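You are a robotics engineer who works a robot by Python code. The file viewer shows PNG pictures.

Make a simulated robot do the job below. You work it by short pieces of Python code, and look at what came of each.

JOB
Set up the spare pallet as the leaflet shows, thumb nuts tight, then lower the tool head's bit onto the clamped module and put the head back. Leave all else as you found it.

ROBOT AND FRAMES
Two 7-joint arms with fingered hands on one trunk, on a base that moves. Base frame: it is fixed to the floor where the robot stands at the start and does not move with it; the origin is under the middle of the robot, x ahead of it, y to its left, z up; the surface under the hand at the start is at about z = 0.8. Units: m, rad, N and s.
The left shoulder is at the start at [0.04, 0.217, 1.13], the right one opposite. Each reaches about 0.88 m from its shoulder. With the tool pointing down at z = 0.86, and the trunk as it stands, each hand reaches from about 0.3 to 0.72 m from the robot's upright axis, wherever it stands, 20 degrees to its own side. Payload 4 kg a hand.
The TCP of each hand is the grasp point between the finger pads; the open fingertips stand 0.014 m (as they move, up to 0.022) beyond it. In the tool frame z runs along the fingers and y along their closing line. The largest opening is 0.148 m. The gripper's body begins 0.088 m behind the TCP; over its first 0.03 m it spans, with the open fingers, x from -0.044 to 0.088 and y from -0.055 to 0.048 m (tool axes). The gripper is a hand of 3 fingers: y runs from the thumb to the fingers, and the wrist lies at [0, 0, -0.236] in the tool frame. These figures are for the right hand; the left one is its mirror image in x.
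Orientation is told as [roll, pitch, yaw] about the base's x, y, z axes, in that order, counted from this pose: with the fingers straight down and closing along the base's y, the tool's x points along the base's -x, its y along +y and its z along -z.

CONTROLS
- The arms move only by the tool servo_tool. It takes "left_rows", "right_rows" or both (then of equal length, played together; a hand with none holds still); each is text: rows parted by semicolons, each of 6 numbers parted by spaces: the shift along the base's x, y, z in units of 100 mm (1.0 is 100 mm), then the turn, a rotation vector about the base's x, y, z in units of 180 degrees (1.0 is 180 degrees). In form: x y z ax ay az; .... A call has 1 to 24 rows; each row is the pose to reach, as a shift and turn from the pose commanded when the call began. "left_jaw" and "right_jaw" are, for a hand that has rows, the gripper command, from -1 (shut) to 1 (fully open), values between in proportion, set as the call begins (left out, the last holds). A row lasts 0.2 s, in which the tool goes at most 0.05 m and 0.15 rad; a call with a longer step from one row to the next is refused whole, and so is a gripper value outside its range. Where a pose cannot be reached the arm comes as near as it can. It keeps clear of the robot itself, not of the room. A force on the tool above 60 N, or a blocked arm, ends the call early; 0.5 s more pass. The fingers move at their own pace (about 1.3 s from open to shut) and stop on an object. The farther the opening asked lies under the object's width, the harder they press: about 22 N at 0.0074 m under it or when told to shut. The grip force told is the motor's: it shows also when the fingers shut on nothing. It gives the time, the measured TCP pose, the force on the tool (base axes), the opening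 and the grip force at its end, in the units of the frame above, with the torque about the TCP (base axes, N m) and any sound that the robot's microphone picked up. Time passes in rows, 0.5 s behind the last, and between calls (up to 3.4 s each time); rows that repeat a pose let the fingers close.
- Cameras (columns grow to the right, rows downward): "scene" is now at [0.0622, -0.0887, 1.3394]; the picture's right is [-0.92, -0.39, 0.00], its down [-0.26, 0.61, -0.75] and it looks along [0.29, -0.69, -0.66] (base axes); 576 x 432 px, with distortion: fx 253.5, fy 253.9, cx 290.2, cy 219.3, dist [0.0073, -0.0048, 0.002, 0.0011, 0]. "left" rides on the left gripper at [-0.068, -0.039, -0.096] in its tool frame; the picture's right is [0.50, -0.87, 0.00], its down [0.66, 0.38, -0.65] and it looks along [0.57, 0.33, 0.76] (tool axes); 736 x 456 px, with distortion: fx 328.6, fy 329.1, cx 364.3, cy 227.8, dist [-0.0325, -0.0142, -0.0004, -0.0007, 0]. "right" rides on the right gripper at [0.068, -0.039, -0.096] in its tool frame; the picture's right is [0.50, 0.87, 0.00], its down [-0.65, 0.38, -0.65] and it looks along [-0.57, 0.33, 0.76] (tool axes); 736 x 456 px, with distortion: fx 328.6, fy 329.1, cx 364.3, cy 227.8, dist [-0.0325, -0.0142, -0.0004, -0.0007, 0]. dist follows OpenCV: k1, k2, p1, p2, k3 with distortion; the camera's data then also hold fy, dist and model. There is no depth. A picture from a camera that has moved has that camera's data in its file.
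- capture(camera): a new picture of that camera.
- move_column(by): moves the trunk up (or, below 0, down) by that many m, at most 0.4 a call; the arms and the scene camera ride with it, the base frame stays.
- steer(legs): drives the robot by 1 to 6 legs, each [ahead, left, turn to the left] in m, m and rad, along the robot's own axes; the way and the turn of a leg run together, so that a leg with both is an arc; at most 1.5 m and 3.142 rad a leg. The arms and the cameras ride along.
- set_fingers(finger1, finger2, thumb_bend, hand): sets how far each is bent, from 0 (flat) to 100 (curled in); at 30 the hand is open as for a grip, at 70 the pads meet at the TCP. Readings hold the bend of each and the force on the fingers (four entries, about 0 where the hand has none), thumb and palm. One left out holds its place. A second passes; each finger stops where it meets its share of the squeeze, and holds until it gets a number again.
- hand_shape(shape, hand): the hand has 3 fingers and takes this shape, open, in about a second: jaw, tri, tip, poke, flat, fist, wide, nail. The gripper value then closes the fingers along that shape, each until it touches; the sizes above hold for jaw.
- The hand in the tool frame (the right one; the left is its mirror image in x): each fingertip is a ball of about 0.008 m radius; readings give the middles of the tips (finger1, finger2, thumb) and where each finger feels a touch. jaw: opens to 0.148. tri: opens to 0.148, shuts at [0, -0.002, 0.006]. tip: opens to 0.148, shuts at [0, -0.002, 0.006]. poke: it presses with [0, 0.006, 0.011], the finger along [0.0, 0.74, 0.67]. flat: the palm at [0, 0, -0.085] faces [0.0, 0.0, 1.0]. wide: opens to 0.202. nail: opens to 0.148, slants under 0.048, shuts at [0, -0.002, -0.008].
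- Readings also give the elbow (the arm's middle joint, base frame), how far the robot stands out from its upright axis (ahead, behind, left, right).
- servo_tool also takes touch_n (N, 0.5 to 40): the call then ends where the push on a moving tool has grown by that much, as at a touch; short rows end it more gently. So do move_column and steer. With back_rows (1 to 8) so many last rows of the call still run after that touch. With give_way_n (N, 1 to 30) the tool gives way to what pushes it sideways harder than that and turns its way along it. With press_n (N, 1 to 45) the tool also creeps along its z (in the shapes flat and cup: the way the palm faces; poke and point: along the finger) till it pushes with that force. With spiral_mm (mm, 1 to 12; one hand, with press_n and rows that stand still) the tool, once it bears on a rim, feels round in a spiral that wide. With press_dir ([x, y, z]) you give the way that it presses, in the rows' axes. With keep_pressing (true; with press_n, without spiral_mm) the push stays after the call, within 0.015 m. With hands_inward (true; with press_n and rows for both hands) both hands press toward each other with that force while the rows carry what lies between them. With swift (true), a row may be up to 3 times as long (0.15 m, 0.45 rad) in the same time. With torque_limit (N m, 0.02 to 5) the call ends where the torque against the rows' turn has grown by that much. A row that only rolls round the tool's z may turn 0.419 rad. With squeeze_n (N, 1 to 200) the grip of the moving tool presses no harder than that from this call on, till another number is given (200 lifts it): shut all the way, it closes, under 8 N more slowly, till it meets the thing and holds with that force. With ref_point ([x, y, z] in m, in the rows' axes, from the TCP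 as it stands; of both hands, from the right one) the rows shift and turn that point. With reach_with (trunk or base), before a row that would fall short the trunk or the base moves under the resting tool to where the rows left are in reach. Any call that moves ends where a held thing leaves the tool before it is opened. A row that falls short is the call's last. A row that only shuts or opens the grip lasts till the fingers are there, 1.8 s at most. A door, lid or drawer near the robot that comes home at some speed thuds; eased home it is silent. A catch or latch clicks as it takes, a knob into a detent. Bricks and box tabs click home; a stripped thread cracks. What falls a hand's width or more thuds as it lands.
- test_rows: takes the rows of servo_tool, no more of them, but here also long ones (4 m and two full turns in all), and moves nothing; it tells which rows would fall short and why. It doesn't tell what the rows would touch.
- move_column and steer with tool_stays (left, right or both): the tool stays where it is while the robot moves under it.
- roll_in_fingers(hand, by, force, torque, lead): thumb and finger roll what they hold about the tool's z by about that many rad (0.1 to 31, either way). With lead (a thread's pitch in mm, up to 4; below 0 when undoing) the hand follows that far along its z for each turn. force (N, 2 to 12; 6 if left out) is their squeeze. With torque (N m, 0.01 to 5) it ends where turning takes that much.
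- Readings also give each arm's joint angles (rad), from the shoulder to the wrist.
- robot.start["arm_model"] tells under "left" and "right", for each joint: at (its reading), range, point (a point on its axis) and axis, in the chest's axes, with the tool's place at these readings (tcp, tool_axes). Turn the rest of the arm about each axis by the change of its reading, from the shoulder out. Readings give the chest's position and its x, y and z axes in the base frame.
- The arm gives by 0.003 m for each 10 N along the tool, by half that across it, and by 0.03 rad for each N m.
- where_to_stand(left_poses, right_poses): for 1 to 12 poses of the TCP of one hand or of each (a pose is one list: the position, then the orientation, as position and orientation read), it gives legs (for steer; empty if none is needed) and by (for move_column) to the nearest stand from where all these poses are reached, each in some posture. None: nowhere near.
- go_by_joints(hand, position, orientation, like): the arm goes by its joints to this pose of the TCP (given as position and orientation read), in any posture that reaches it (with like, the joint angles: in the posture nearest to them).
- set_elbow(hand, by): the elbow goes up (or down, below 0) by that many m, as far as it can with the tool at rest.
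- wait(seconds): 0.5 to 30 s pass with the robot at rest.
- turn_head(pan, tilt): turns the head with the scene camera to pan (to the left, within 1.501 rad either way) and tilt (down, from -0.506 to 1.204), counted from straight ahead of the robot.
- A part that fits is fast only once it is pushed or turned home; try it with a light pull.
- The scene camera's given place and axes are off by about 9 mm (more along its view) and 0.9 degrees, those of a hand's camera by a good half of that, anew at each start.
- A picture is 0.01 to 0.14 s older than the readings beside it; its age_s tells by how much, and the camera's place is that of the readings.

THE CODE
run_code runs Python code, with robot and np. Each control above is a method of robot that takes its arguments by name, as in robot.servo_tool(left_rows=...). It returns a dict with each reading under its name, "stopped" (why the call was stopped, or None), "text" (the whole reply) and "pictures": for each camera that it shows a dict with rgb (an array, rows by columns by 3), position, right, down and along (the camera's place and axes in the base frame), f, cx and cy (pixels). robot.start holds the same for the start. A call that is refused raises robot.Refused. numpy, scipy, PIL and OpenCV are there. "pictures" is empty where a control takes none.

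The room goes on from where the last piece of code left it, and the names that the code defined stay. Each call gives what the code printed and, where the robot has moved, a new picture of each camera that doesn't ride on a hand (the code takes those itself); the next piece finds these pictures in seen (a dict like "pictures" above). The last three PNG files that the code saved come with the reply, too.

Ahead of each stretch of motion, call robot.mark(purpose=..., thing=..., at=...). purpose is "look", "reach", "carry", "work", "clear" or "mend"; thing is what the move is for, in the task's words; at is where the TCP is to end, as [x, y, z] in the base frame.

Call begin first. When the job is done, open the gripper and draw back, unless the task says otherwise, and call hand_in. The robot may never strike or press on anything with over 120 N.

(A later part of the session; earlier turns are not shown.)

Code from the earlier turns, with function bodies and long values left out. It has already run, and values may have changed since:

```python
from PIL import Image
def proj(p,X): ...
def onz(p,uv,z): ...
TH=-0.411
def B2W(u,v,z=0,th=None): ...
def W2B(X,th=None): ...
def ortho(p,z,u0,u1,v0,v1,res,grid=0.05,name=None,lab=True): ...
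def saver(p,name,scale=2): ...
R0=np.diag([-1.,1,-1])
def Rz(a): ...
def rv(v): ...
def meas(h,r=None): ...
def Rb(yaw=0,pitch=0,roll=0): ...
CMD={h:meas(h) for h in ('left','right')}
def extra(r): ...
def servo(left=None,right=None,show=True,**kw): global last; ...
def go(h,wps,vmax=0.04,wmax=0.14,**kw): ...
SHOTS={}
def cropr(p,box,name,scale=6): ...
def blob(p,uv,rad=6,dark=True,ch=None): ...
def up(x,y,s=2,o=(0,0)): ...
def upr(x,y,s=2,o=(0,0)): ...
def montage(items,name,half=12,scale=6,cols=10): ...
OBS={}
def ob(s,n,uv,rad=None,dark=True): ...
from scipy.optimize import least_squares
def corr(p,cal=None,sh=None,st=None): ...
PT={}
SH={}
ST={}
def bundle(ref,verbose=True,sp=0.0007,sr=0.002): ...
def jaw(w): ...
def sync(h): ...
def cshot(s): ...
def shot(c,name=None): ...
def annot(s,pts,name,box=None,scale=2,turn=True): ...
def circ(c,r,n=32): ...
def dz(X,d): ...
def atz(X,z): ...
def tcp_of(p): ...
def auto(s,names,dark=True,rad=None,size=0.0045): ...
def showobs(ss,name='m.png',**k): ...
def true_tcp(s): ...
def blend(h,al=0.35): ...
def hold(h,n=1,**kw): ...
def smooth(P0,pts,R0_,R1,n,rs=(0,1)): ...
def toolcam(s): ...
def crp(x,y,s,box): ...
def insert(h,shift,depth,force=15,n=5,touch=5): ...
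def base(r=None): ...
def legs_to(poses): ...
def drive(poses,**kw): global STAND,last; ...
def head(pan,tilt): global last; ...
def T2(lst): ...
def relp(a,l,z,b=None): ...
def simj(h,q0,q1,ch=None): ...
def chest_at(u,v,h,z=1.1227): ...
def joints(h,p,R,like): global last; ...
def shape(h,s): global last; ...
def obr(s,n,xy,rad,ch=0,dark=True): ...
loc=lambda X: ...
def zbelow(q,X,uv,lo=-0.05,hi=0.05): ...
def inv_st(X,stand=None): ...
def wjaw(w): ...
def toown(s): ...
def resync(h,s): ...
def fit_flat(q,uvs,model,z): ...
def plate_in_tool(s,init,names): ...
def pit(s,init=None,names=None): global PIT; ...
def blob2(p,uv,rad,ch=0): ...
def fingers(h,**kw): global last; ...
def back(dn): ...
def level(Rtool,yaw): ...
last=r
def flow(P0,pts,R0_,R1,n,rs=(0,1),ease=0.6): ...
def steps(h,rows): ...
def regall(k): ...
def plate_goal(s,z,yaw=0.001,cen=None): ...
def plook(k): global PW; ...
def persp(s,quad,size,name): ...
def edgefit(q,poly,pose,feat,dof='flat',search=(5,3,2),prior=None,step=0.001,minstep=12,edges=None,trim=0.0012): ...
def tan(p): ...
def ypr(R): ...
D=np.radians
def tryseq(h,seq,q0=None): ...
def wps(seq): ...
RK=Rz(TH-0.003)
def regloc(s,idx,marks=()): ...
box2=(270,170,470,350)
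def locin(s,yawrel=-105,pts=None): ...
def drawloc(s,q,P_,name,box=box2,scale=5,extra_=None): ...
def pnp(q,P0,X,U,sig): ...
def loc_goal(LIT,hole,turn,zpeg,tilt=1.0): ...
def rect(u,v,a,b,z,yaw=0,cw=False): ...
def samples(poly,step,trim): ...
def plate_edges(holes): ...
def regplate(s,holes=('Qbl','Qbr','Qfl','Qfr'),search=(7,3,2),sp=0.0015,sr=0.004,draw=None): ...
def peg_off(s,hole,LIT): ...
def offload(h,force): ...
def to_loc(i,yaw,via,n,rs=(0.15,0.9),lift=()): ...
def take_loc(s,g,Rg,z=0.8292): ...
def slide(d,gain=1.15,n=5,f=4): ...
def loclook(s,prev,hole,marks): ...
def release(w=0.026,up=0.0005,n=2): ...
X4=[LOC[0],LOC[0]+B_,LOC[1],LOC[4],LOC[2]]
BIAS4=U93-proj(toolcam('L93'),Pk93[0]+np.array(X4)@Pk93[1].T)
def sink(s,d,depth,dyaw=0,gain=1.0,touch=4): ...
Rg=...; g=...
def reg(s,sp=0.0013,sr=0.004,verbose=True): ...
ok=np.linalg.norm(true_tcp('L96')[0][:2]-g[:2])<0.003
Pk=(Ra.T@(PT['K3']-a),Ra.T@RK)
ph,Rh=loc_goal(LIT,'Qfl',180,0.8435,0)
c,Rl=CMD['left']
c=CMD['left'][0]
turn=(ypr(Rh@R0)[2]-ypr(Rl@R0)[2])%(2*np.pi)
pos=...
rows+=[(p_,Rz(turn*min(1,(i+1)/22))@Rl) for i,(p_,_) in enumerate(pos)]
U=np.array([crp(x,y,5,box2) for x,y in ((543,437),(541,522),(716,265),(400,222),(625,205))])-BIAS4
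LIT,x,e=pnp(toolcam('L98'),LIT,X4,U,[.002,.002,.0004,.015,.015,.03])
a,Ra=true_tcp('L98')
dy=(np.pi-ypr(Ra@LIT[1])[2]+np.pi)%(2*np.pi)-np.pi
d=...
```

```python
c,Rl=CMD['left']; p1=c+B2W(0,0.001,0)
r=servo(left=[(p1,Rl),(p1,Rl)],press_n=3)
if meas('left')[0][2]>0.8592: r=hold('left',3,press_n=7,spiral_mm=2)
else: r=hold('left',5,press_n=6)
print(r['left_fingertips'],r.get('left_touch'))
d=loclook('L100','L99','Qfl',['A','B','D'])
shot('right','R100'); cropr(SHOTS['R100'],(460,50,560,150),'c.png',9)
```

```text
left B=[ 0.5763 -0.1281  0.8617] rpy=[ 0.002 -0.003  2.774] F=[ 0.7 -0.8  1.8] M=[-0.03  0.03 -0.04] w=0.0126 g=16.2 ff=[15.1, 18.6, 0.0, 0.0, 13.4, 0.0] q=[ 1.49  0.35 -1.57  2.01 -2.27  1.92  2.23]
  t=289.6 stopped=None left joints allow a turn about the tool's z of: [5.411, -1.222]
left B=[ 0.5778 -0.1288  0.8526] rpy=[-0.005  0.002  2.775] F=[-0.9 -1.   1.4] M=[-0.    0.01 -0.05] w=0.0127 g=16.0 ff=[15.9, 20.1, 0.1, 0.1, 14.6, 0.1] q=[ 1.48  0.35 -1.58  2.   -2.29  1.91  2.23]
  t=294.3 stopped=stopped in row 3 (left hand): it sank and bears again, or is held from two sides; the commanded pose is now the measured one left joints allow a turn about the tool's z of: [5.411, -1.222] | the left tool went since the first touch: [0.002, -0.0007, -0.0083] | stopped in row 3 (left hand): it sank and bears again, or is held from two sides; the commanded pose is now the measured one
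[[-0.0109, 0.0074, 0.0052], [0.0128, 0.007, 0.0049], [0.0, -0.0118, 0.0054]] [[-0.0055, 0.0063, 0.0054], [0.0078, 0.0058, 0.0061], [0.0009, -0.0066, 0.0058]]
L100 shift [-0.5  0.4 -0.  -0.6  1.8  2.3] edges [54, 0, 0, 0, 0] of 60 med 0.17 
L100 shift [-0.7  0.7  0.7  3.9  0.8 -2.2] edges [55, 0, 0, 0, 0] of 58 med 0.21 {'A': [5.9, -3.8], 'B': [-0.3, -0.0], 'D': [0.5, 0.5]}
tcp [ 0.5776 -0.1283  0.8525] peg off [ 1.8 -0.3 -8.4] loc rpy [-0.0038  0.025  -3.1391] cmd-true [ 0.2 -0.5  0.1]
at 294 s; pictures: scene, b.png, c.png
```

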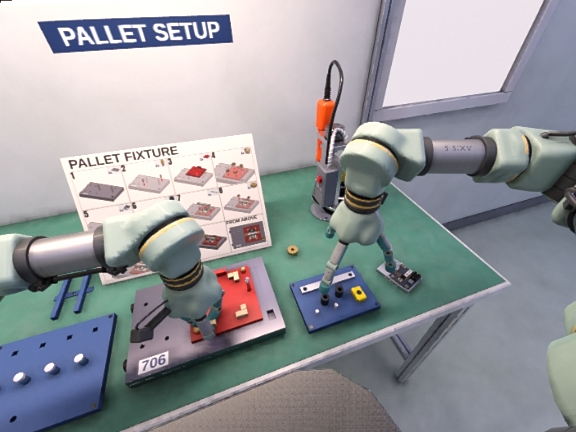

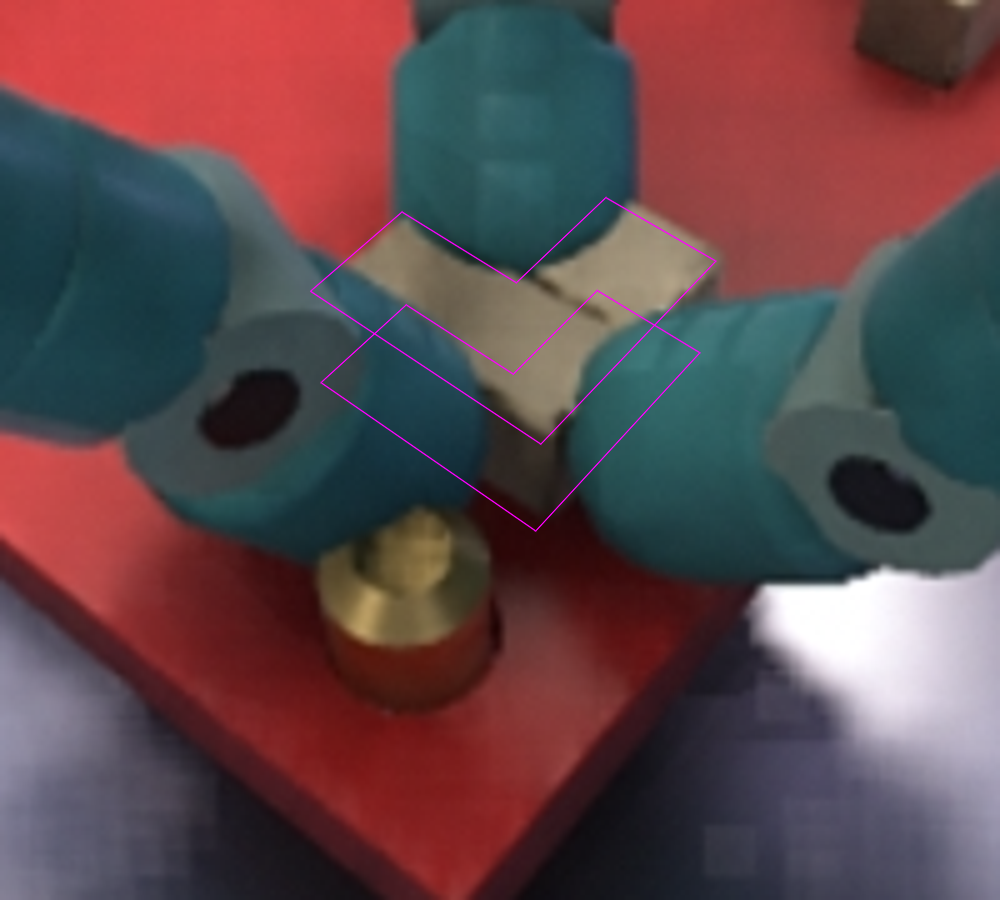

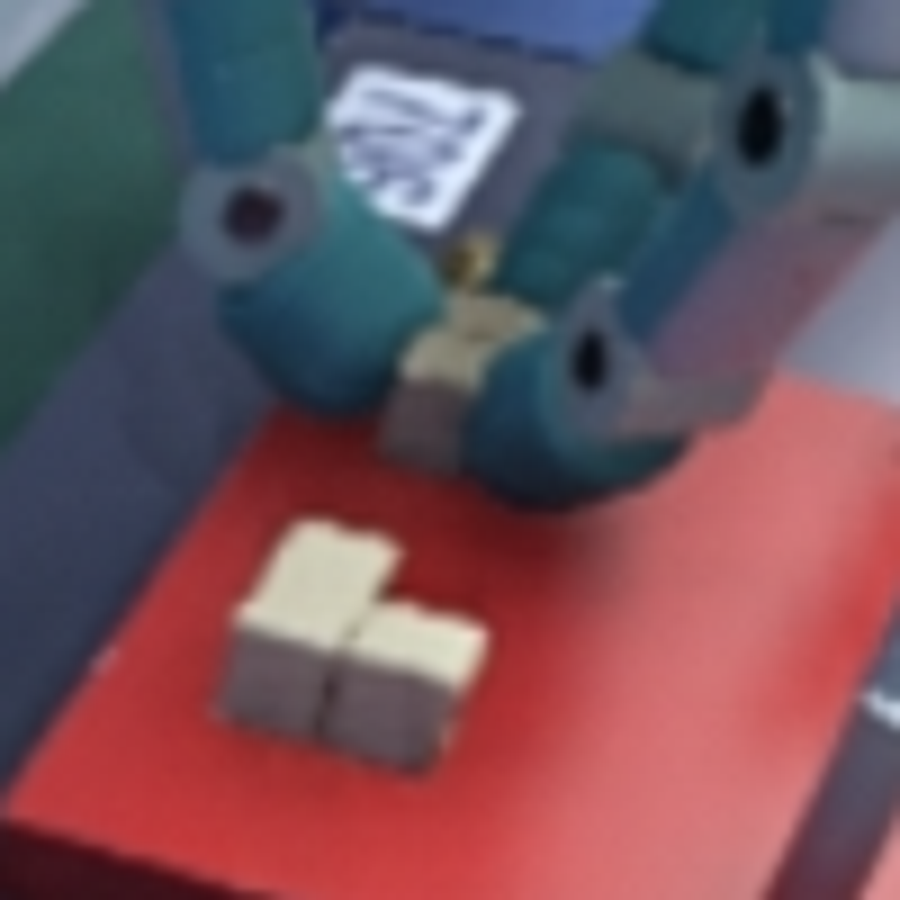

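```python
OBS.pop(('L100','A')); regplate('L100'); resync('left','L100')
r=release(0.022,0.001,2); cl,Rl=CMD['left']
rowsL=[(dz(cl,0.008),Rl),(dz(cl,0.024),Rl)]+flow(dz(cl,0.024),[B2W(0.578,-0.115,0.897),B2W(0.585,-0.04,0.912),B2W(0.60,0.07,0.915)],Rl,Rb(D(135)),9,ease=0.4)
MY=D(21.5); MC=B2W(0.568,-0.579,0.813)
pm=atz(MC+Rz(TH+MY)@np.array([0.005,0,0]),0.852)
robot.mark(purpose='reach',thing='module',at=list(map(float,atz(pm,0.816))))
SH['R100']=SH['R71'].copy(); regplate('R100'); resync('right','R100'); c,Rr=CMD['right']
rowsR=flow(c,[B2W(0.575,-0.54,0.895),pm],Rr,Rb(MY+np.pi/2),9,ease=0.6)
print(steps('left',rowsL),steps('right',rowsR))
r=servo(left=rowsL,right=rowsR,right_jaw=wjaw(0.096))
for cam,n in (('right','R101'),('left','L101'),('scene','S101')): shot(cam,n)
saver(SHOTS['R101'],'a.png',2); saver(SHOTS['L101'],'b.png',1.6); print(r['right_fingertips'])
```

```text
L100 shift [-0.7  0.7  0.6  3.3  0.6 -2.5] edges [53, 0, 0, 0, 0] of 57 med 0.21 {'B': [-0.1, -0.1], 'D': [0.5, 0.3]}
R100 shift [-0.2 -0.  -0.5 -1.   1.9  0.5] edges [84, 0, 2, 0, 4] of 90 med 0.11 
(np.float64(0.0296196261717572), np.float64(0.05094921142750566)) (np.float64(0.02320104433974109), np.float64(0.04814208075578888))
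left B=[0.5998 0.074  0.9146] rpy=[0.007 0.005 2.361] F=[ 0.7 -1.  -0.1] M=[-0.03 -0.03 -0.02] w=0.0214 g=0.0 ff=[0.0, 0.0, 0.0, 0.0, 0.1, 0.0] q=[ 1.69  0.89 -1.64  2.08 -2.09  1.88  1.36]
right B=[ 0.5718 -0.5748  0.8525] rpy=[ 0.    -0.004  1.946] F=[-0.  -0.2 -0.2] M=[-0.02  0.02  0.02] w=0.0962 g=0.1 ff=[0.0, 0.0, 0.0, 0.0, 0.0, 0.0] q=[ 1.66  1.32 -1.8   2.   -2.13  1.72 -0.21]
  t=298.5 stopped=None left joints allow a turn about the tool's z of: [4.538, -2.094] | right joints allow a turn about the tool's z of: [3.316, -2.793]
[[0.0477, 0.0281, 0.0066], [-0.0483, 0.0284, 0.0065], [-0.0002, -0.056, 0.0061]]
at 299 s; pictures: scene, a.png, b.png
```

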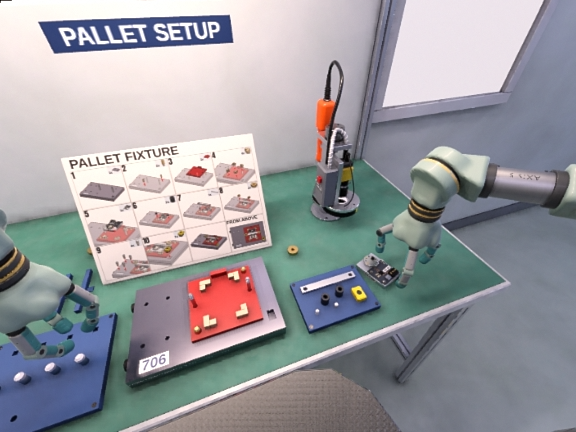

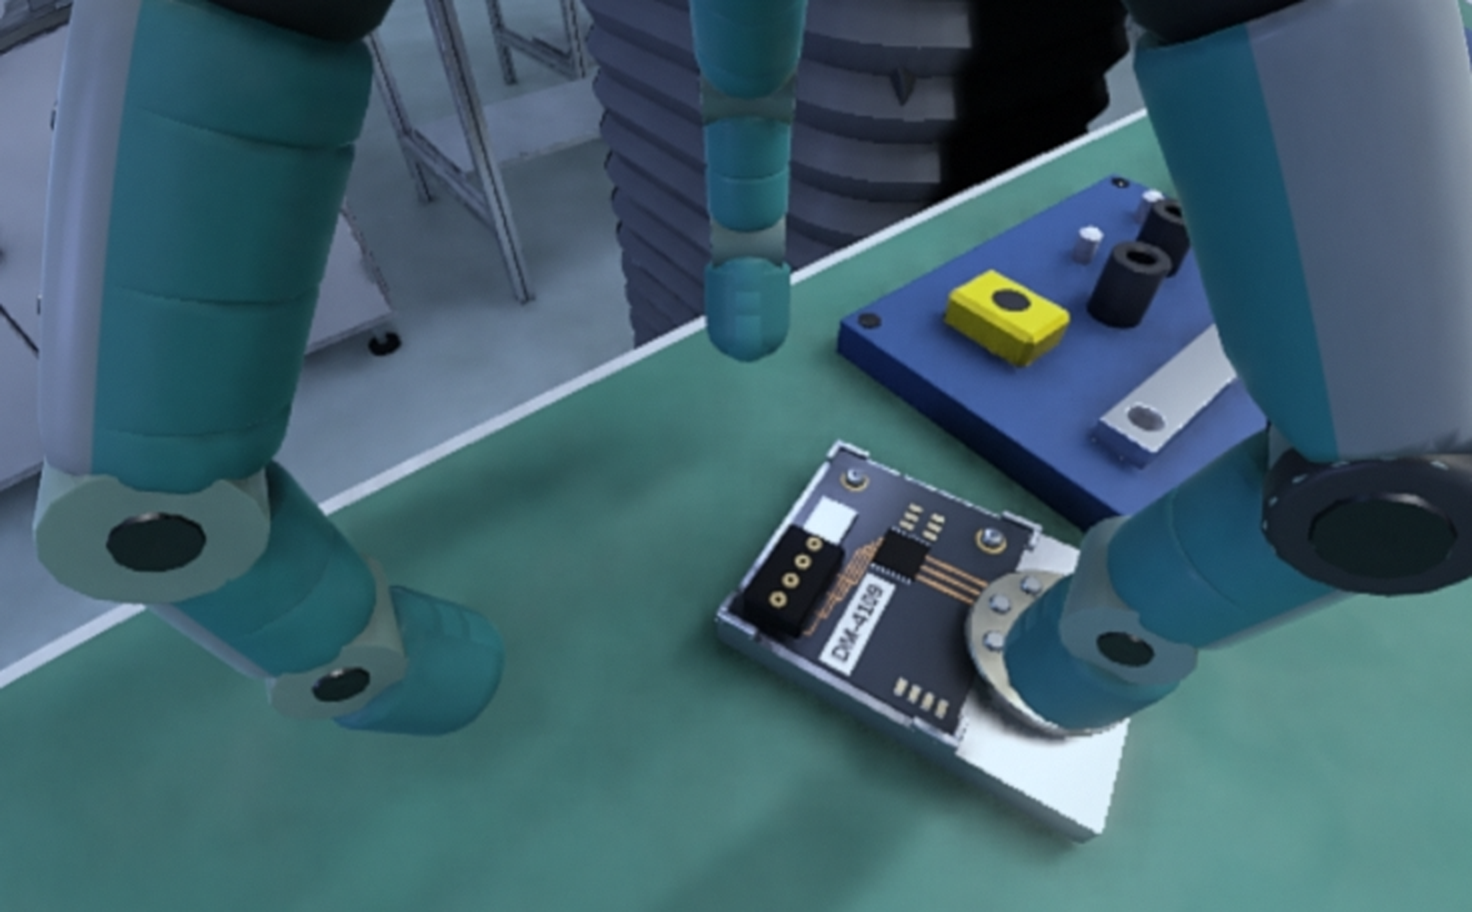

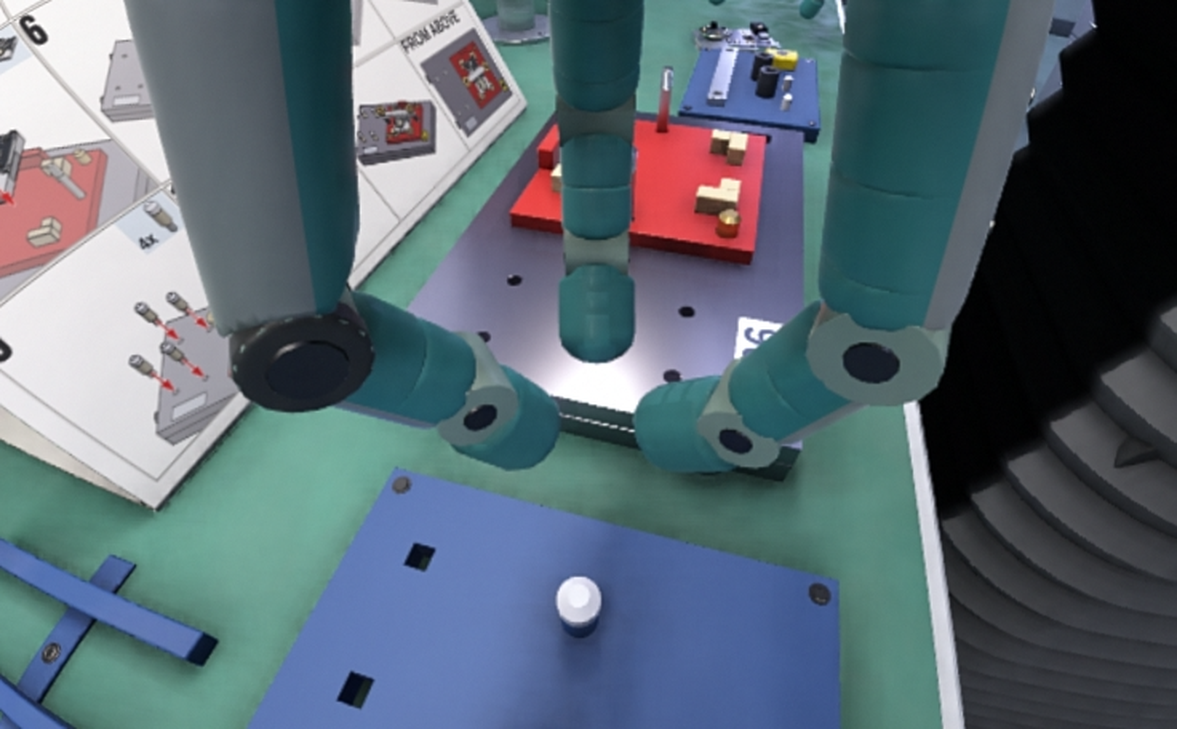

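```python
print(last['text'][:200]); print([l for l in last['text'].split('\n') if 'heard' in l])
auto('R101',['RfR','RfL']); reg('R101')
regplate('L101'); auto('L101',['B','D','LbR','LfR']); regplate('L101')
for s in ['S100','S101','S98','S61']:
    if s in SHOTS: regplate(s) if s!='S61' else None
ims=[ortho(cshot(s),0.813,0.50,0.65,-0.64,-0.46,0.0003,grid=0.02) for s in ['R101','S101','S98','L50']]
Image.fromarray(np.vstack([np.hstack(ims[:2]),np.hstack(ims[2:])])).save('a.png')
cropr(SHOTS['R101'],(340,200,600,440),'b.png',5)
```

```text
clock: 298.5
left_position: [0.5794, -0.1718, 0.9146]
left_orientation: [0.007, 0.005, 1.95]
left_force: [0.2, -1.2, -0.1]
left_moment: [-0.04, -0.02, -0.02]
left_gripper_width: 0.0214
left_grip_force
[]
R101 shift [ 0.8  1.6  0.4 -1.2  0.7  0.7] res {'RfR': [-4.9, 7.8], 'RfL': [0.2, -0.1]} tcp [ 0.5724 -0.5747  0.8532]
L101 shift [ 0.  -1.8  0.7  1.1 -1.3  0.1] edges [115, 1, 0, 0, 0] of 117 med 0.17 
L101 shift [ 0.4 -1.4  0.9  1.  -0.8 -0.5] edges [115, 1, 0, 0, 0] of 117 med 0.18 {'B': [0.0, -0.2], 'D': [0.3, -0.4], 'LbR': [-0.0, 0.1], 'LfR': [-0.0, -0.3]}
S101 shift [ 0.3 -0.3 -0.2  0.5  0.8 -0.1] edges [153, 0, 0, 0, 0] of 155 med 0.18 
S98 shift [ 0.5 -0.3 -0.1  0.3  0.2 -0.5] edges [83, 0, 0, 0, 0] of 94 med 0.18
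at 299 s; pictures: a.png, b.png
```

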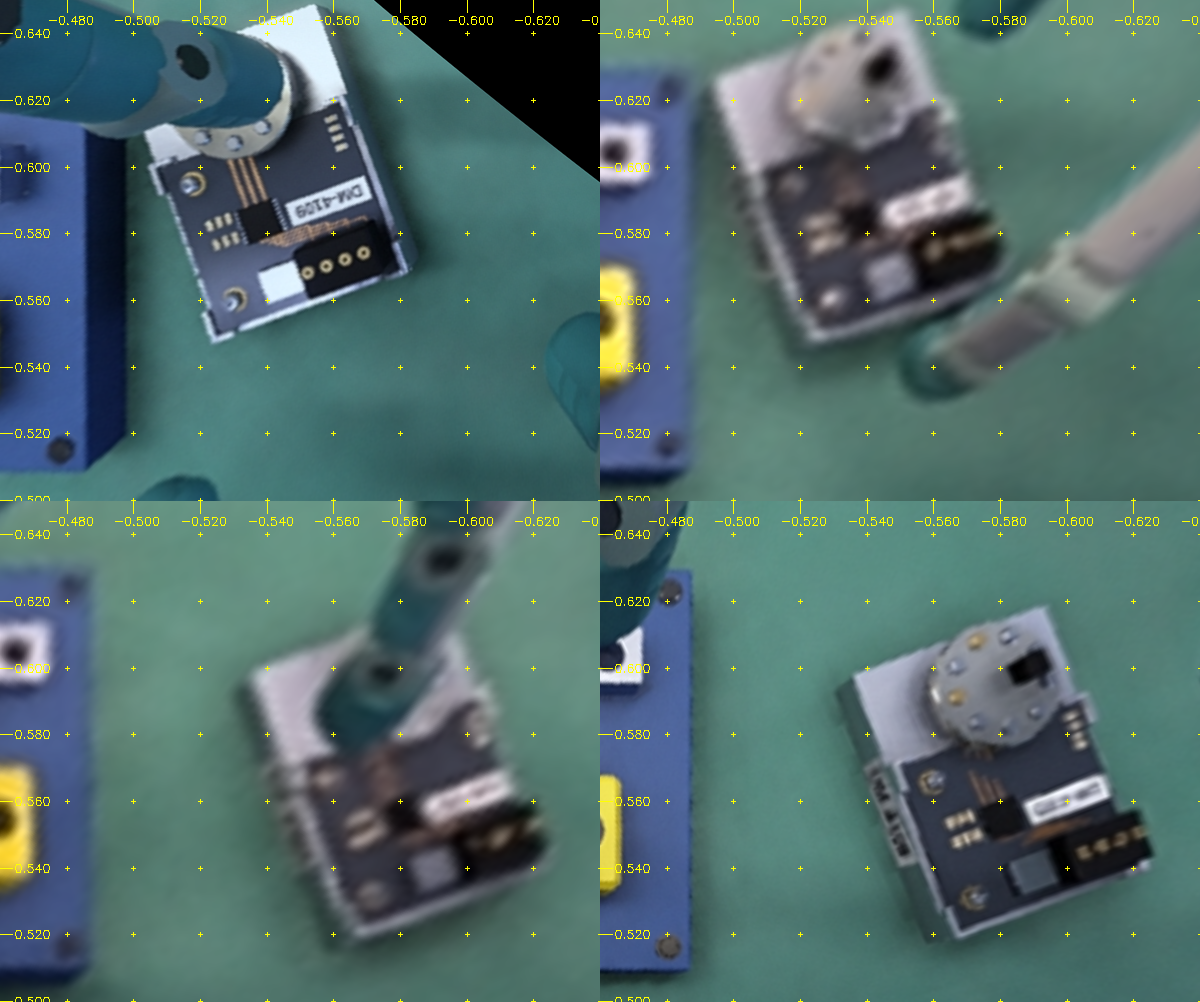

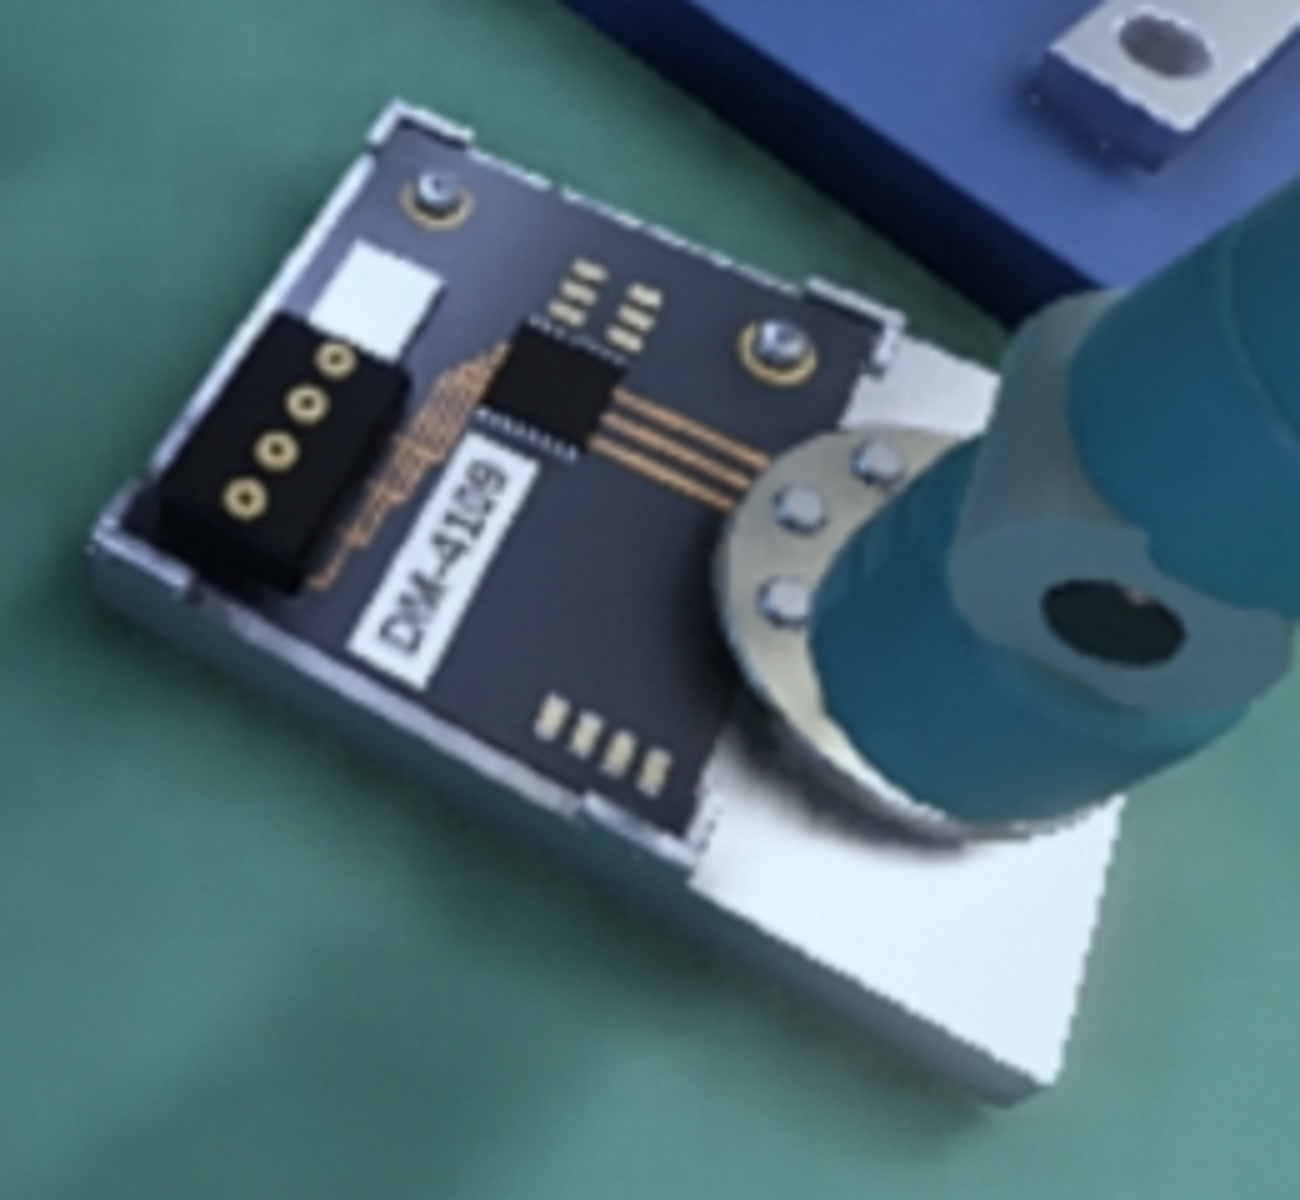

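```python
cropr(SHOTS['R101'],(410,140,460,180),'c.png',10)
ob('R101','RfR',np.array([735,455])-np.array([434.5,160]),9); reg('R101')
q=cshot('R101'); bb=(340,200,600,440)
b1=onz(q,crp(1003,1108,5,bb),0.8003); print('bottom',W2B(b1),zbelow(q,b1,crp(1055,1081,5,bb)))
b2=onz(q,crp(99,607,5,bb),0.8003); print('bottom2',W2B(b2),zbelow(q,b2,crp(88,548,5,bb)),zbelow(q,b2,crp(92,532,5,bb)))
print(np.linalg.norm(b1-b2),np.degrees(np.arctan2(*W2B(b1-b2)[1::-1])))
for z in (0.8105,0.8125,0.8145):
    print(z,[np.round(W2B(onz(q,crp(x,y,5,bb),z))[:2],4) for x,y in ((1055,1081),(1122,800),(692,885),(397,100),(92,532),(903,318),(995,375))])
ql=cshot('L50'); b5=(280,140,480,280)
c1=onz(ql,crp(197,684,6,b5),0.8003); c2=onz(ql,crp(855,722,6,b5),0.8003); print(W2B(c1),W2B(c2),np.linalg.norm(c1-c2),zbelow(ql,c1,crp(186,639,6,b5)),zbelow(ql,c2,crp(866,664,6,b5)))
for z in (0.8105,0.8125):
    A_=[onz(ql,crp(x,y,6,b5),z) for x,y in ((186,639),(272,306))]; print(z,np.linalg.norm(A_[0]-A_[1]))
```

```text
R101 shift [ 0.8  2.8  0.8 -3.4  2.1  0.3] res {'RfR': [-0.4, 0.5], 'RfL': [0.3, -0.4]} tcp [ 0.5719 -0.5736  0.8536]
bottom [ 0.6488 -0.5515  0.8003] (np.float64(0.0102), np.float64(0.1350964497916447))
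bottom2 [ 0.5687 -0.5816  0.8003] (np.float64(0.012299999999999998), np.float64(1.2347847534529002)) (np.float64(0.015299999999999994), np.float64(0.17992462403734125))
0.08558989955319164 20.583230793501055
0.8105 [array([ 0.6489, -0.5516]), array([ 0.6404, -0.5285]), array([ 0.6218, -0.5616]), array([ 0.5453, -0.5206]), array([ 0.5664, -0.5802]), array([ 0.5995, -0.5014]), array([ 0.6095, -0.5001])]
0.8125 [array([ 0.6486, -0.5525]), array([ 0.6403, -0.5298]), array([ 0.6219, -0.5625]), array([ 0.5464, -0.5221]), array([ 0.5673, -0.5808]), array([ 0.5999, -0.5031]), array([ 0.6097, -0.5018])]
0.8145 [array([ 0.6482, -0.5535]), array([ 0.6401, -0.5311]), array([ 0.6219, -0.5633]), array([ 0.5476, -0.5235]), array([ 0.5682, -0.5814]), array([ 0.6003, -0.5048]), array([ 0.61  , -0.5036])]
[ 0.5994 -0.5377  0.8003] [ 0.5188 -0.5674  0.8003] 0.08599963716692845 (np.float64(0.0097), np.float64(0.13766623835830513)) (np.float64(0.012400000000000001), np.float64(0.12865726457917823))
0.8105 0.06227480616237799
0.8125 0.06164792591665343
at 299 s; pictures: c.png
```

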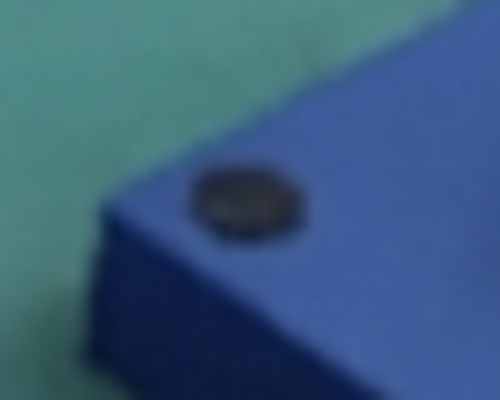

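```python
MY=D(20.6); MC=B2W(0.5978,-0.5375,0.8103); RM=Rz(TH+MY)
pm=atz(MC+RM@np.array([0.0055,0,0]),0.8245); Rg=Rb(MY+np.pi/2)
robot.mark(purpose='reach',thing='module',at=list(map(float,atz(pm,0.815))))
resync('right','R101'); c,Rr=CMD['right']
rows=flow(c,[atz(0.2*c+0.8*pm,0.851),atz(pm,0.842),pm],Rr,Rg,6,ease=0.5)
r=servo(right=rows,right_jaw=wjaw(0.092))
shot('right','R102'); auto('R102',['RfR'],rad=9); auto('R102',['RfL']); reg('R102')
MOD=np.array([[43,-31,0],[43,31,0],[-43,31,0],[-43,-31,0],[43,-31,0]])*1e-3
annot('R102',dict(a=MC+MOD@RM.T,b=MC+MOD@RM.T-[0,0,0.01]),'a.png',scale=2); print(W2B(pm))
```

```text
right B=[ 0.6031 -0.5375  0.8238] rpy=[-0.003 -0.001  1.929] F=[0.4 0.1 0.1] M=[ 0.02  0.02 -0.02] w=0.0912 g=0.0 ff=[0.0, 0.0, 0.1, 0.1, 0.0, 0.0] q=[ 1.6   1.18 -1.82  1.94 -2.13  1.61 -0.06]
  t=300.2 stopped=None right joints allow a turn about the tool's z of: [3.142, -2.967]
R102 shift [ 1.4  1.3  0.2  2.6 -1.   0.9] res {'RfR': [-0.2, -0.1], 'RfL': [9.3, 6.3]} tcp [ 0.6043 -0.5368  0.8223]
[ 0.6029 -0.5356  0.8245]
at 300 s; pictures: scene, a.png
```

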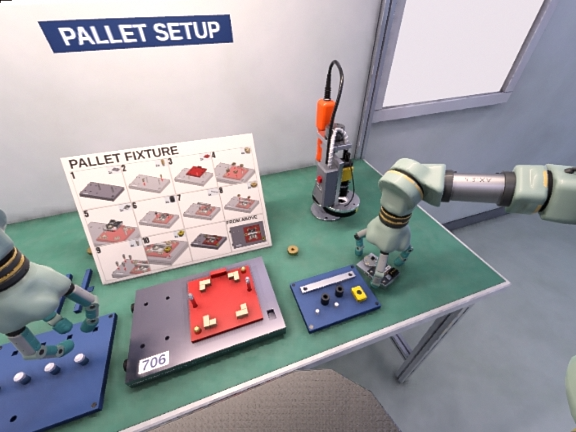

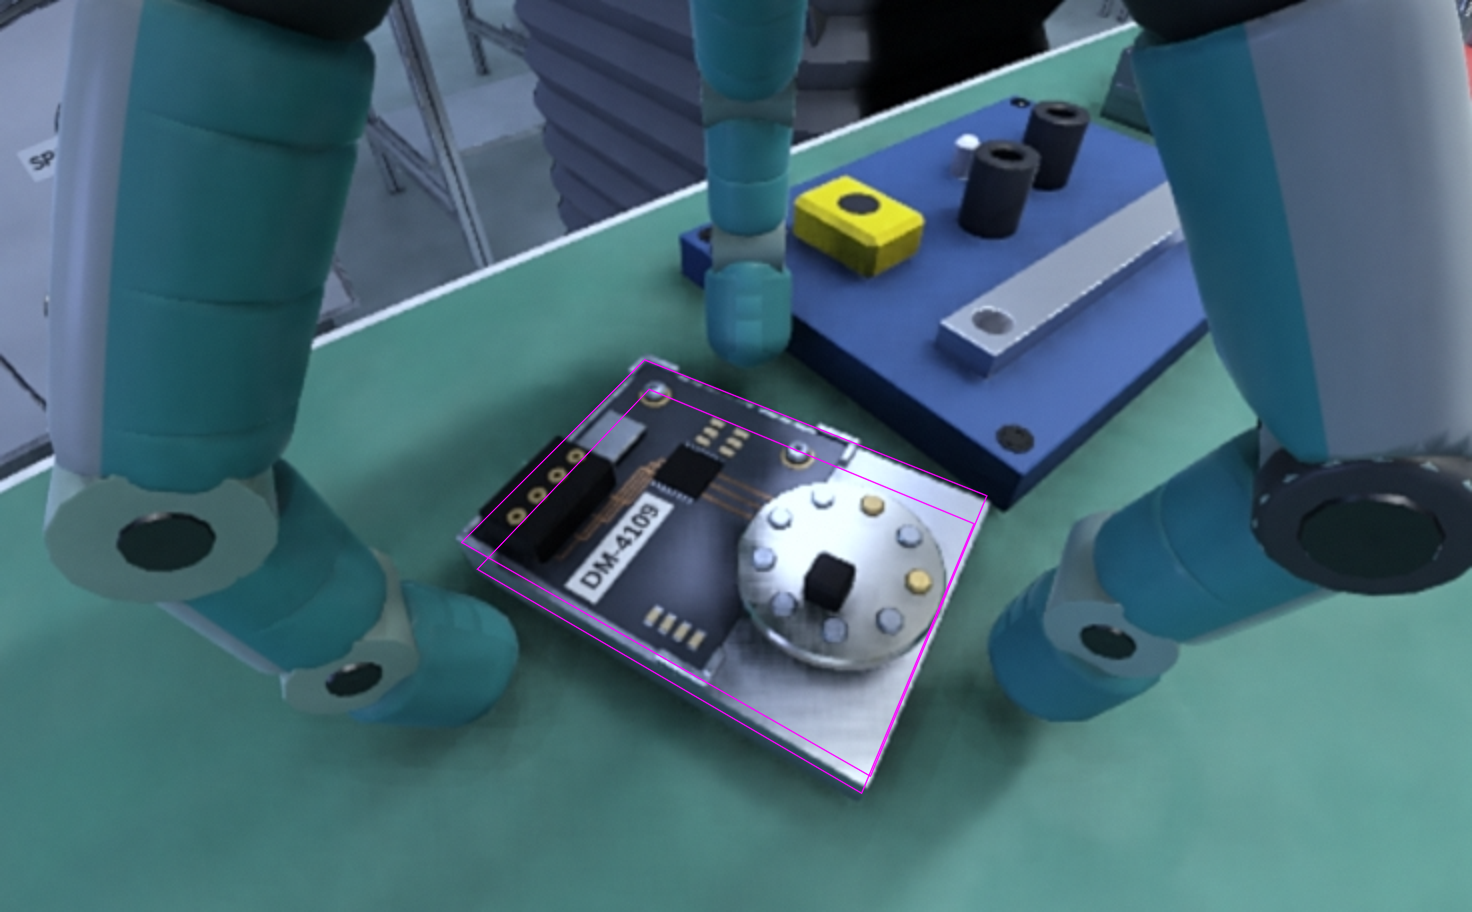

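```python
for n in ['RfR','RfL']: OBS.pop(('R102',n))
ob('R102','RfL',upr(1020,102),5); ob('R102','RbR',upr(1015,438),12)
PT['Mc1']=MC+RM@MOD[0]; PT['Mc2']=MC+RM@MOD[1]; PT['Mb3']=MC+RM@MOD[3]-[0,0,0.01]
cropr(SHOTS['R102'],(220,170,520,410),'a.png',4.5)
```

```text
at 300 s; pictures: a.png
```

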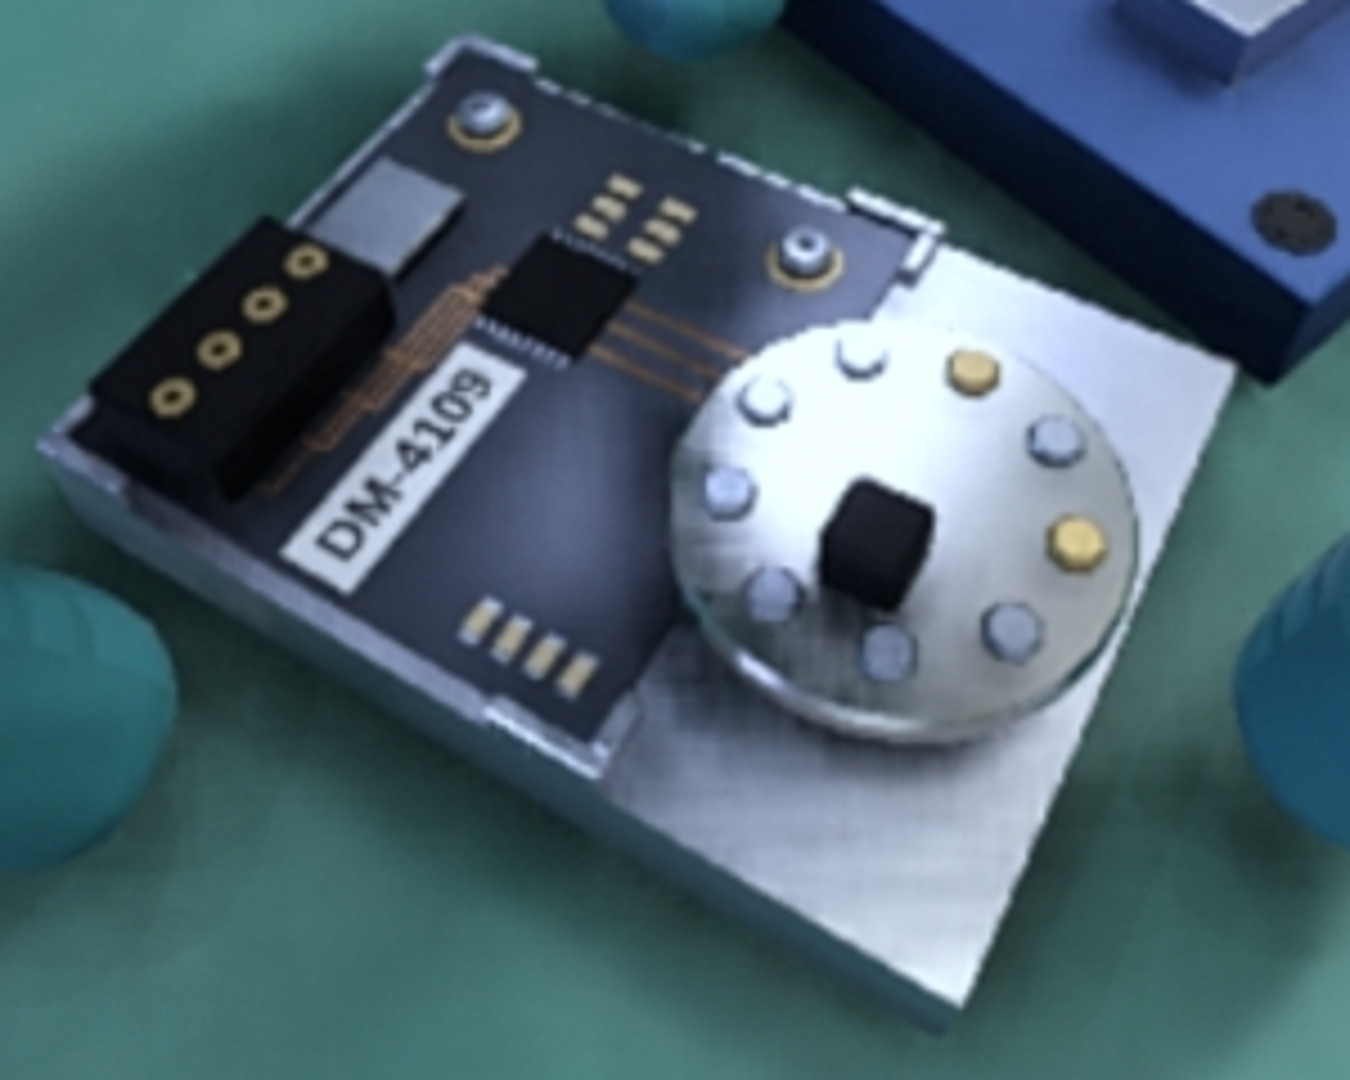

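```python
b3=(220,170,520,410)
for n,xy in dict(Mc1=(961,1010),Mc2=(1238,366),Mb3=(75,514)).items(): OBS[('R102',n)]=crp(*xy,4.5,b3)
reg('R102')
F2=dict(sA=(485,113),sB=(804,247),r1=(172,398),r2=(218,349),r3=(263,304),r4=(305,261),l1=(278,553),l2=(346,596),l3=(527,372),l4=(459,344),d1=(861,356),d2=(765,401),d3=(729,490))
F1=dict(sA=(437,186),sB=(780,338),r1=(245,498),r2=(277,450),r3=(308,402),r4=(337,358),l1=(347,653),l2=(423,690),l3=(538,462),l4=(469,432),d1=(877,462),d2=(800,507),d3=(786,601))
MF={}
for n in F2:
    X,e=T2([('R101',crp(*F1[n],5,bb)),('R102',crp(*F2[n],4.5,b3))]); MF[n]=RM.T@(X-MC); print(n,np.round(MF[n]*1000,1),e)
MF['c1']=MOD[0]; MF['c2']=MOD[1]
```

```text
R102 shift [ 0.6  3.1 -0.7  0.7 -2.   5.5] res {'RfL': [-0.7, -0.0], 'RbR': [1.4, -0.5], 'Mc1': [-1.6, 0.3], 'Mc2': [0.2, 0.9], 'Mb3': [0.2, -2.5]} tcp [ 0.6029 -0.5354  0.8214]
sA [-33.7  23.5   1.4] [array([ 0.3, -0.8]), array([-0.4,  0.9])]
sB [ 4.  21.5  3.4] [array([ 0.2, -0.5]), array([-0.3,  0.6])]
r1 [-32.  -22.9   8.1] [array([ 0.2, -0.5]), array([-0.2,  0.6])]
r2 [-31.7 -17.4   8.6] [array([ 0.1, -0.4]), array([-0.2,  0.5])]
r3 [-31.6 -11.7   8.7] [array([ 0.2, -0.6]), array([-0.3,  0.7])]
r4 [-31.4  -6.2   8.9] [array([ 0.2, -0.6]), array([-0.3,  0.7])]
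l1 [-18.8 -27.7   1. ] [array([-0.1,  0.4]), array([ 0.1, -0.4])]
l2 [-11.5 -27.8   1.3] [array([ 0.1, -0.3]), array([-0.1,  0.3])]
l3 [-11.5  -2.    1. ] [array([ 0.2, -0.5]), array([-0.2,  0.6])]
l4 [-18.4  -2.6   1.3] [array([ 0.2, -0.6]), array([-0.3,  0.7])]
d1 [15.3  8.7  8.6] [array([ 0.1, -0.4]), array([-0.2,  0.4])]
d2 [10.6  0.6  8.8] [array([ 0.2, -0.4]), array([-0.2,  0.5])]
d3 [12.2 -8.5  8.9] [array([-0.,  0.]), array([ 0., -0.])]
at 300 s; pictures: none, as the robot has not moved
```

```python
names=list(F2); 
Cn={'R101':[(MOD[0],crp(1055,1081,5,bb)),(MOD[0]+[0,0,-0.01],crp(1003,1108,5,bb)),(MOD[3]+[0,0,-0.01],crp(99,607,5,bb))],
    'R102':[(MOD[0],crp(961,1010,4.5,b3)),(MOD[1],crp(1238,366,4.5,b3)),(MOD[0]+[0,0,-0.01],crp(943,1036,4.5,b3)),(MOD[3]+[0,0,-0.01],crp(75,514,4.5,b3))]}
FU={'R101':np.array([crp(*F1[n],5,bb) for n in names]),'R102':np.array([crp(*F2[n],4.5,b3) for n in names])}
def fm(x):
    res=[]; C=MC+np.r_[x[12:14],0]; R=Rz(x[14])@RM; Fx=x[15:].reshape(-1,3)
    for i,s in enumerate(['R101','R102']):
        q=corr(SHOTS[s],None,x[6*i:6*i+6],None); res.append(x[6*i:6*i+6]/np.array([.0015]*3+[.004]*3))
        res.append((proj(q,C+Fx@R.T)-FU[s]).ravel()/0.35)
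        res.append((proj(q,[C+R@a for a,b in Cn[s]])-np.array([b for a,b in Cn[s]])).ravel()/0.7)
        ns=[n for (t,n) in OBS if t==s and n.startswith('R')]; res.append((proj(q,[PT[n] for n in ns])-np.array([OBS[(s,n)] for n in ns])).ravel()/0.6)
    return np.concatenate(res)
x0=np.r_[SH['R101'],SH['R102'],0,0,0,np.concatenate([MF[n] for n in names])]
sol=least_squares(fm,x0,x_scale=0.001); x=sol.x; print(np.round(x[:15]*1000,1),np.abs(sol.fun).max())
SH['R101'],SH['R102']=x[:6],x[6:12]; MC=MC+np.r_[x[12:14],0]; RM=Rz(x[14])@RM; MY+=x[14]
for n,v in zip(names,x[15:].reshape(-1,3)): MF[n]=v
print({n:np.round(v*1000,1).tolist() for n,v in MF.items()}); print(W2B(MC),np.degrees(MY),W2B(true_tcp('R102')[0]))
for n in ['Mc1','Mc2','Mb3']: OBS.pop(('R102',n))
annot('R102',dict(a=MC+MOD@RM.T,b=MC+MOD@RM.T-[0,0,0.01]),'a.png',box=b3,scale=4.5)
```

```text
[ -0.2   2.5   0.   -0.8   1.   -3.7   0.1   2.4  -0.1   0.3   0.8   0.4  -0.8  -0.2 -12.2] 2.695985320758122
{'sA': [-33.8, 22.8, 1.6], 'sB': [3.8, 21.7, 2.9], 'r1': [-31.6, -23.6, 8.6], 'r2': [-31.4, -18.1, 9.0], 'r3': [-31.3, -12.4, 9.1], 'r4': [-31.2, -6.9, 9.3], 'l1': [-18.5, -28.1, 1.3], 'l2': [-11.3, -28.2, 1.4], 'l3': [-11.5, -2.3, 0.9], 'l4': [-18.4, -3.0, 1.4], 'd1': [15.3, 9.2, 7.8], 'd2': [10.6, 0.9, 8.2], 'd3': [12.2, -8.2, 8.2], 'c1': [43.0, -31.0, 0.0], 'c2': [43.0, 31.0, 0.0]}
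[ 0.5972 -0.538   0.8103] 19.899336747945952 [ 0.6027 -0.5363  0.8219]
at 300 s; pictures: a.png
```

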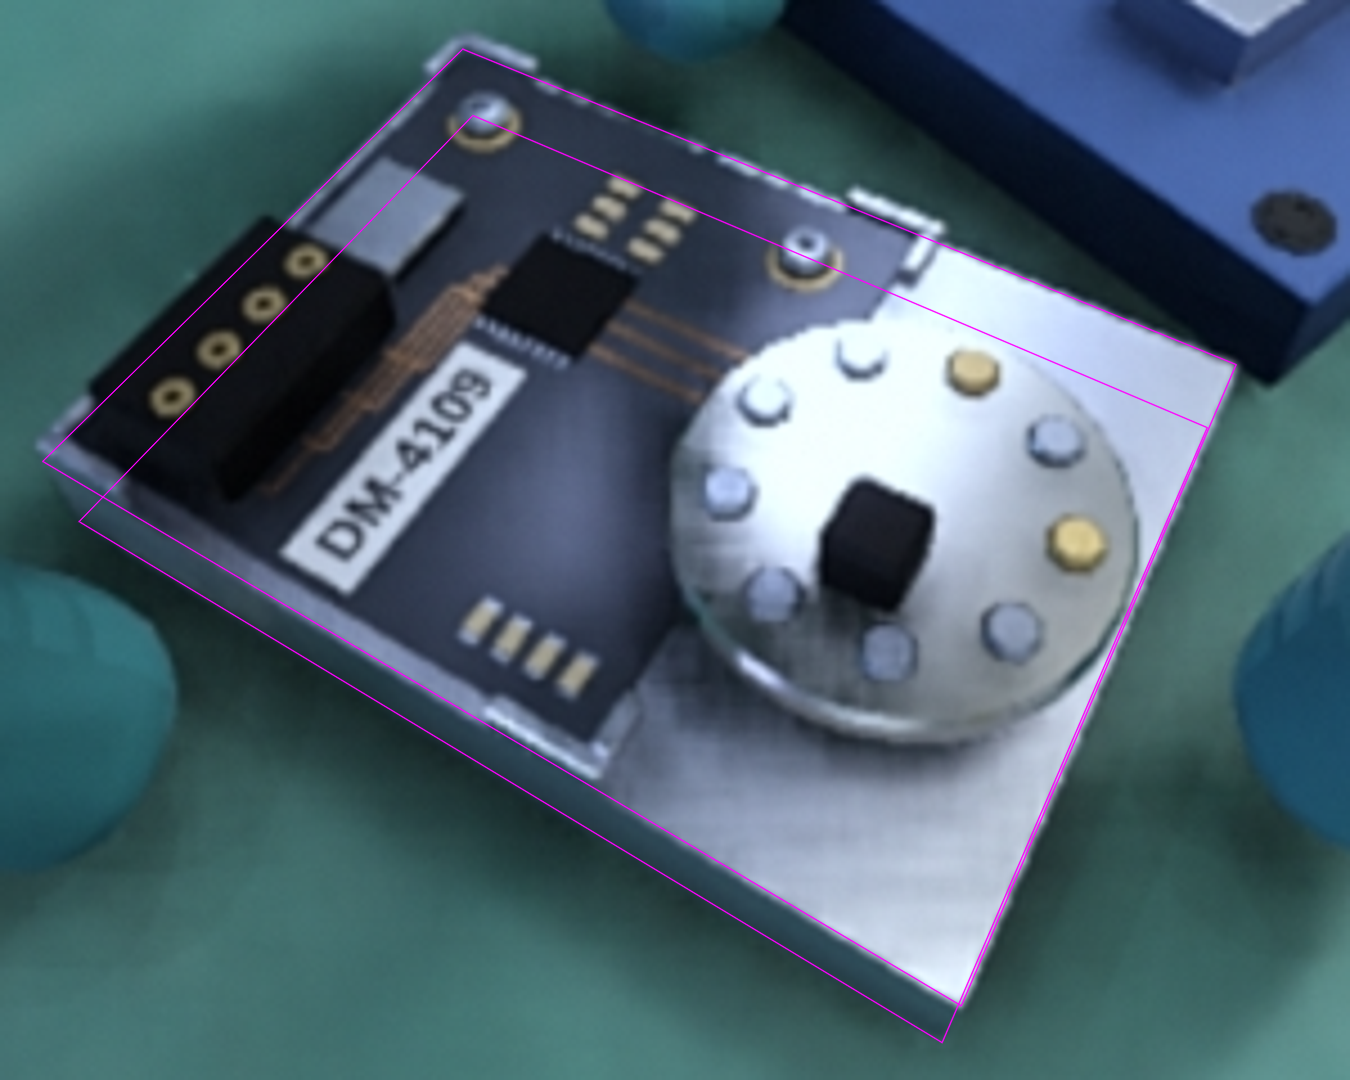

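```python
resync('right','R102'); Rg=Rb(MY+np.pi/2); pm=atz(MC+RM@np.array([0.0055,0,0]),0.8145)
r=servo(right=[(dz(pm,z),Rg) for z in (0.004,0.002,0.0,-0.0015)],touch_n=3)
c,Rr=CMD['right']
r=servo(right=[(dz(c,0.0008 if r['stopped'] else 0.0),Rr)]*3,right_jaw=wjaw(0.05),squeeze_n=20); print(r['right_fingertips'],r.get('right_touch'))
shot('right','R103'); cropr(SHOTS['R103'],(200,130,560,410),'a.png',3.6)
```

```text
right B=[ 0.6027 -0.5392  0.8153] rpy=[ 0.006 -0.004  1.919] F=[-0.4  0.   0.7] M=[-0.02  0.04 -0.02] w=0.0911 g=0.0 ff=[0.7, 0.1, 0.0, 0.1, 0.0, 0.0] q=[ 1.58  1.17 -1.82  1.92 -2.13  1.6  -0.06]
  t=301.4 stopped=None right joints allow a turn about the tool's z of: [3.142, -2.967]
right B=[ 0.6026 -0.539   0.8148] rpy=[ 0.009 -0.005  1.921] F=[ 0.5 -0.2 -0.4] M=[-0.04  0.06  0.01] w=0.0633 g=20.3 ff=[16.7, 17.0, 0.1, 0.0, 13.2, 0.0] q=[ 1.57  1.17 -1.82  1.92 -2.13  1.6  -0.06]
  t=302.9 stopped=None right joints allow a turn about the tool's z of: [3.142, -2.967]
[[0.036, 0.0191, 0.0047], [-0.0356, 0.0191, 0.0048], [0.0004, -0.0364, 0.0044]] [[0.0305, 0.0187, 0.0056], [-0.0308, 0.019, 0.0051], [0.0001, -0.0307, 0.0047]]
at 303 s; pictures: scene, a.png
```

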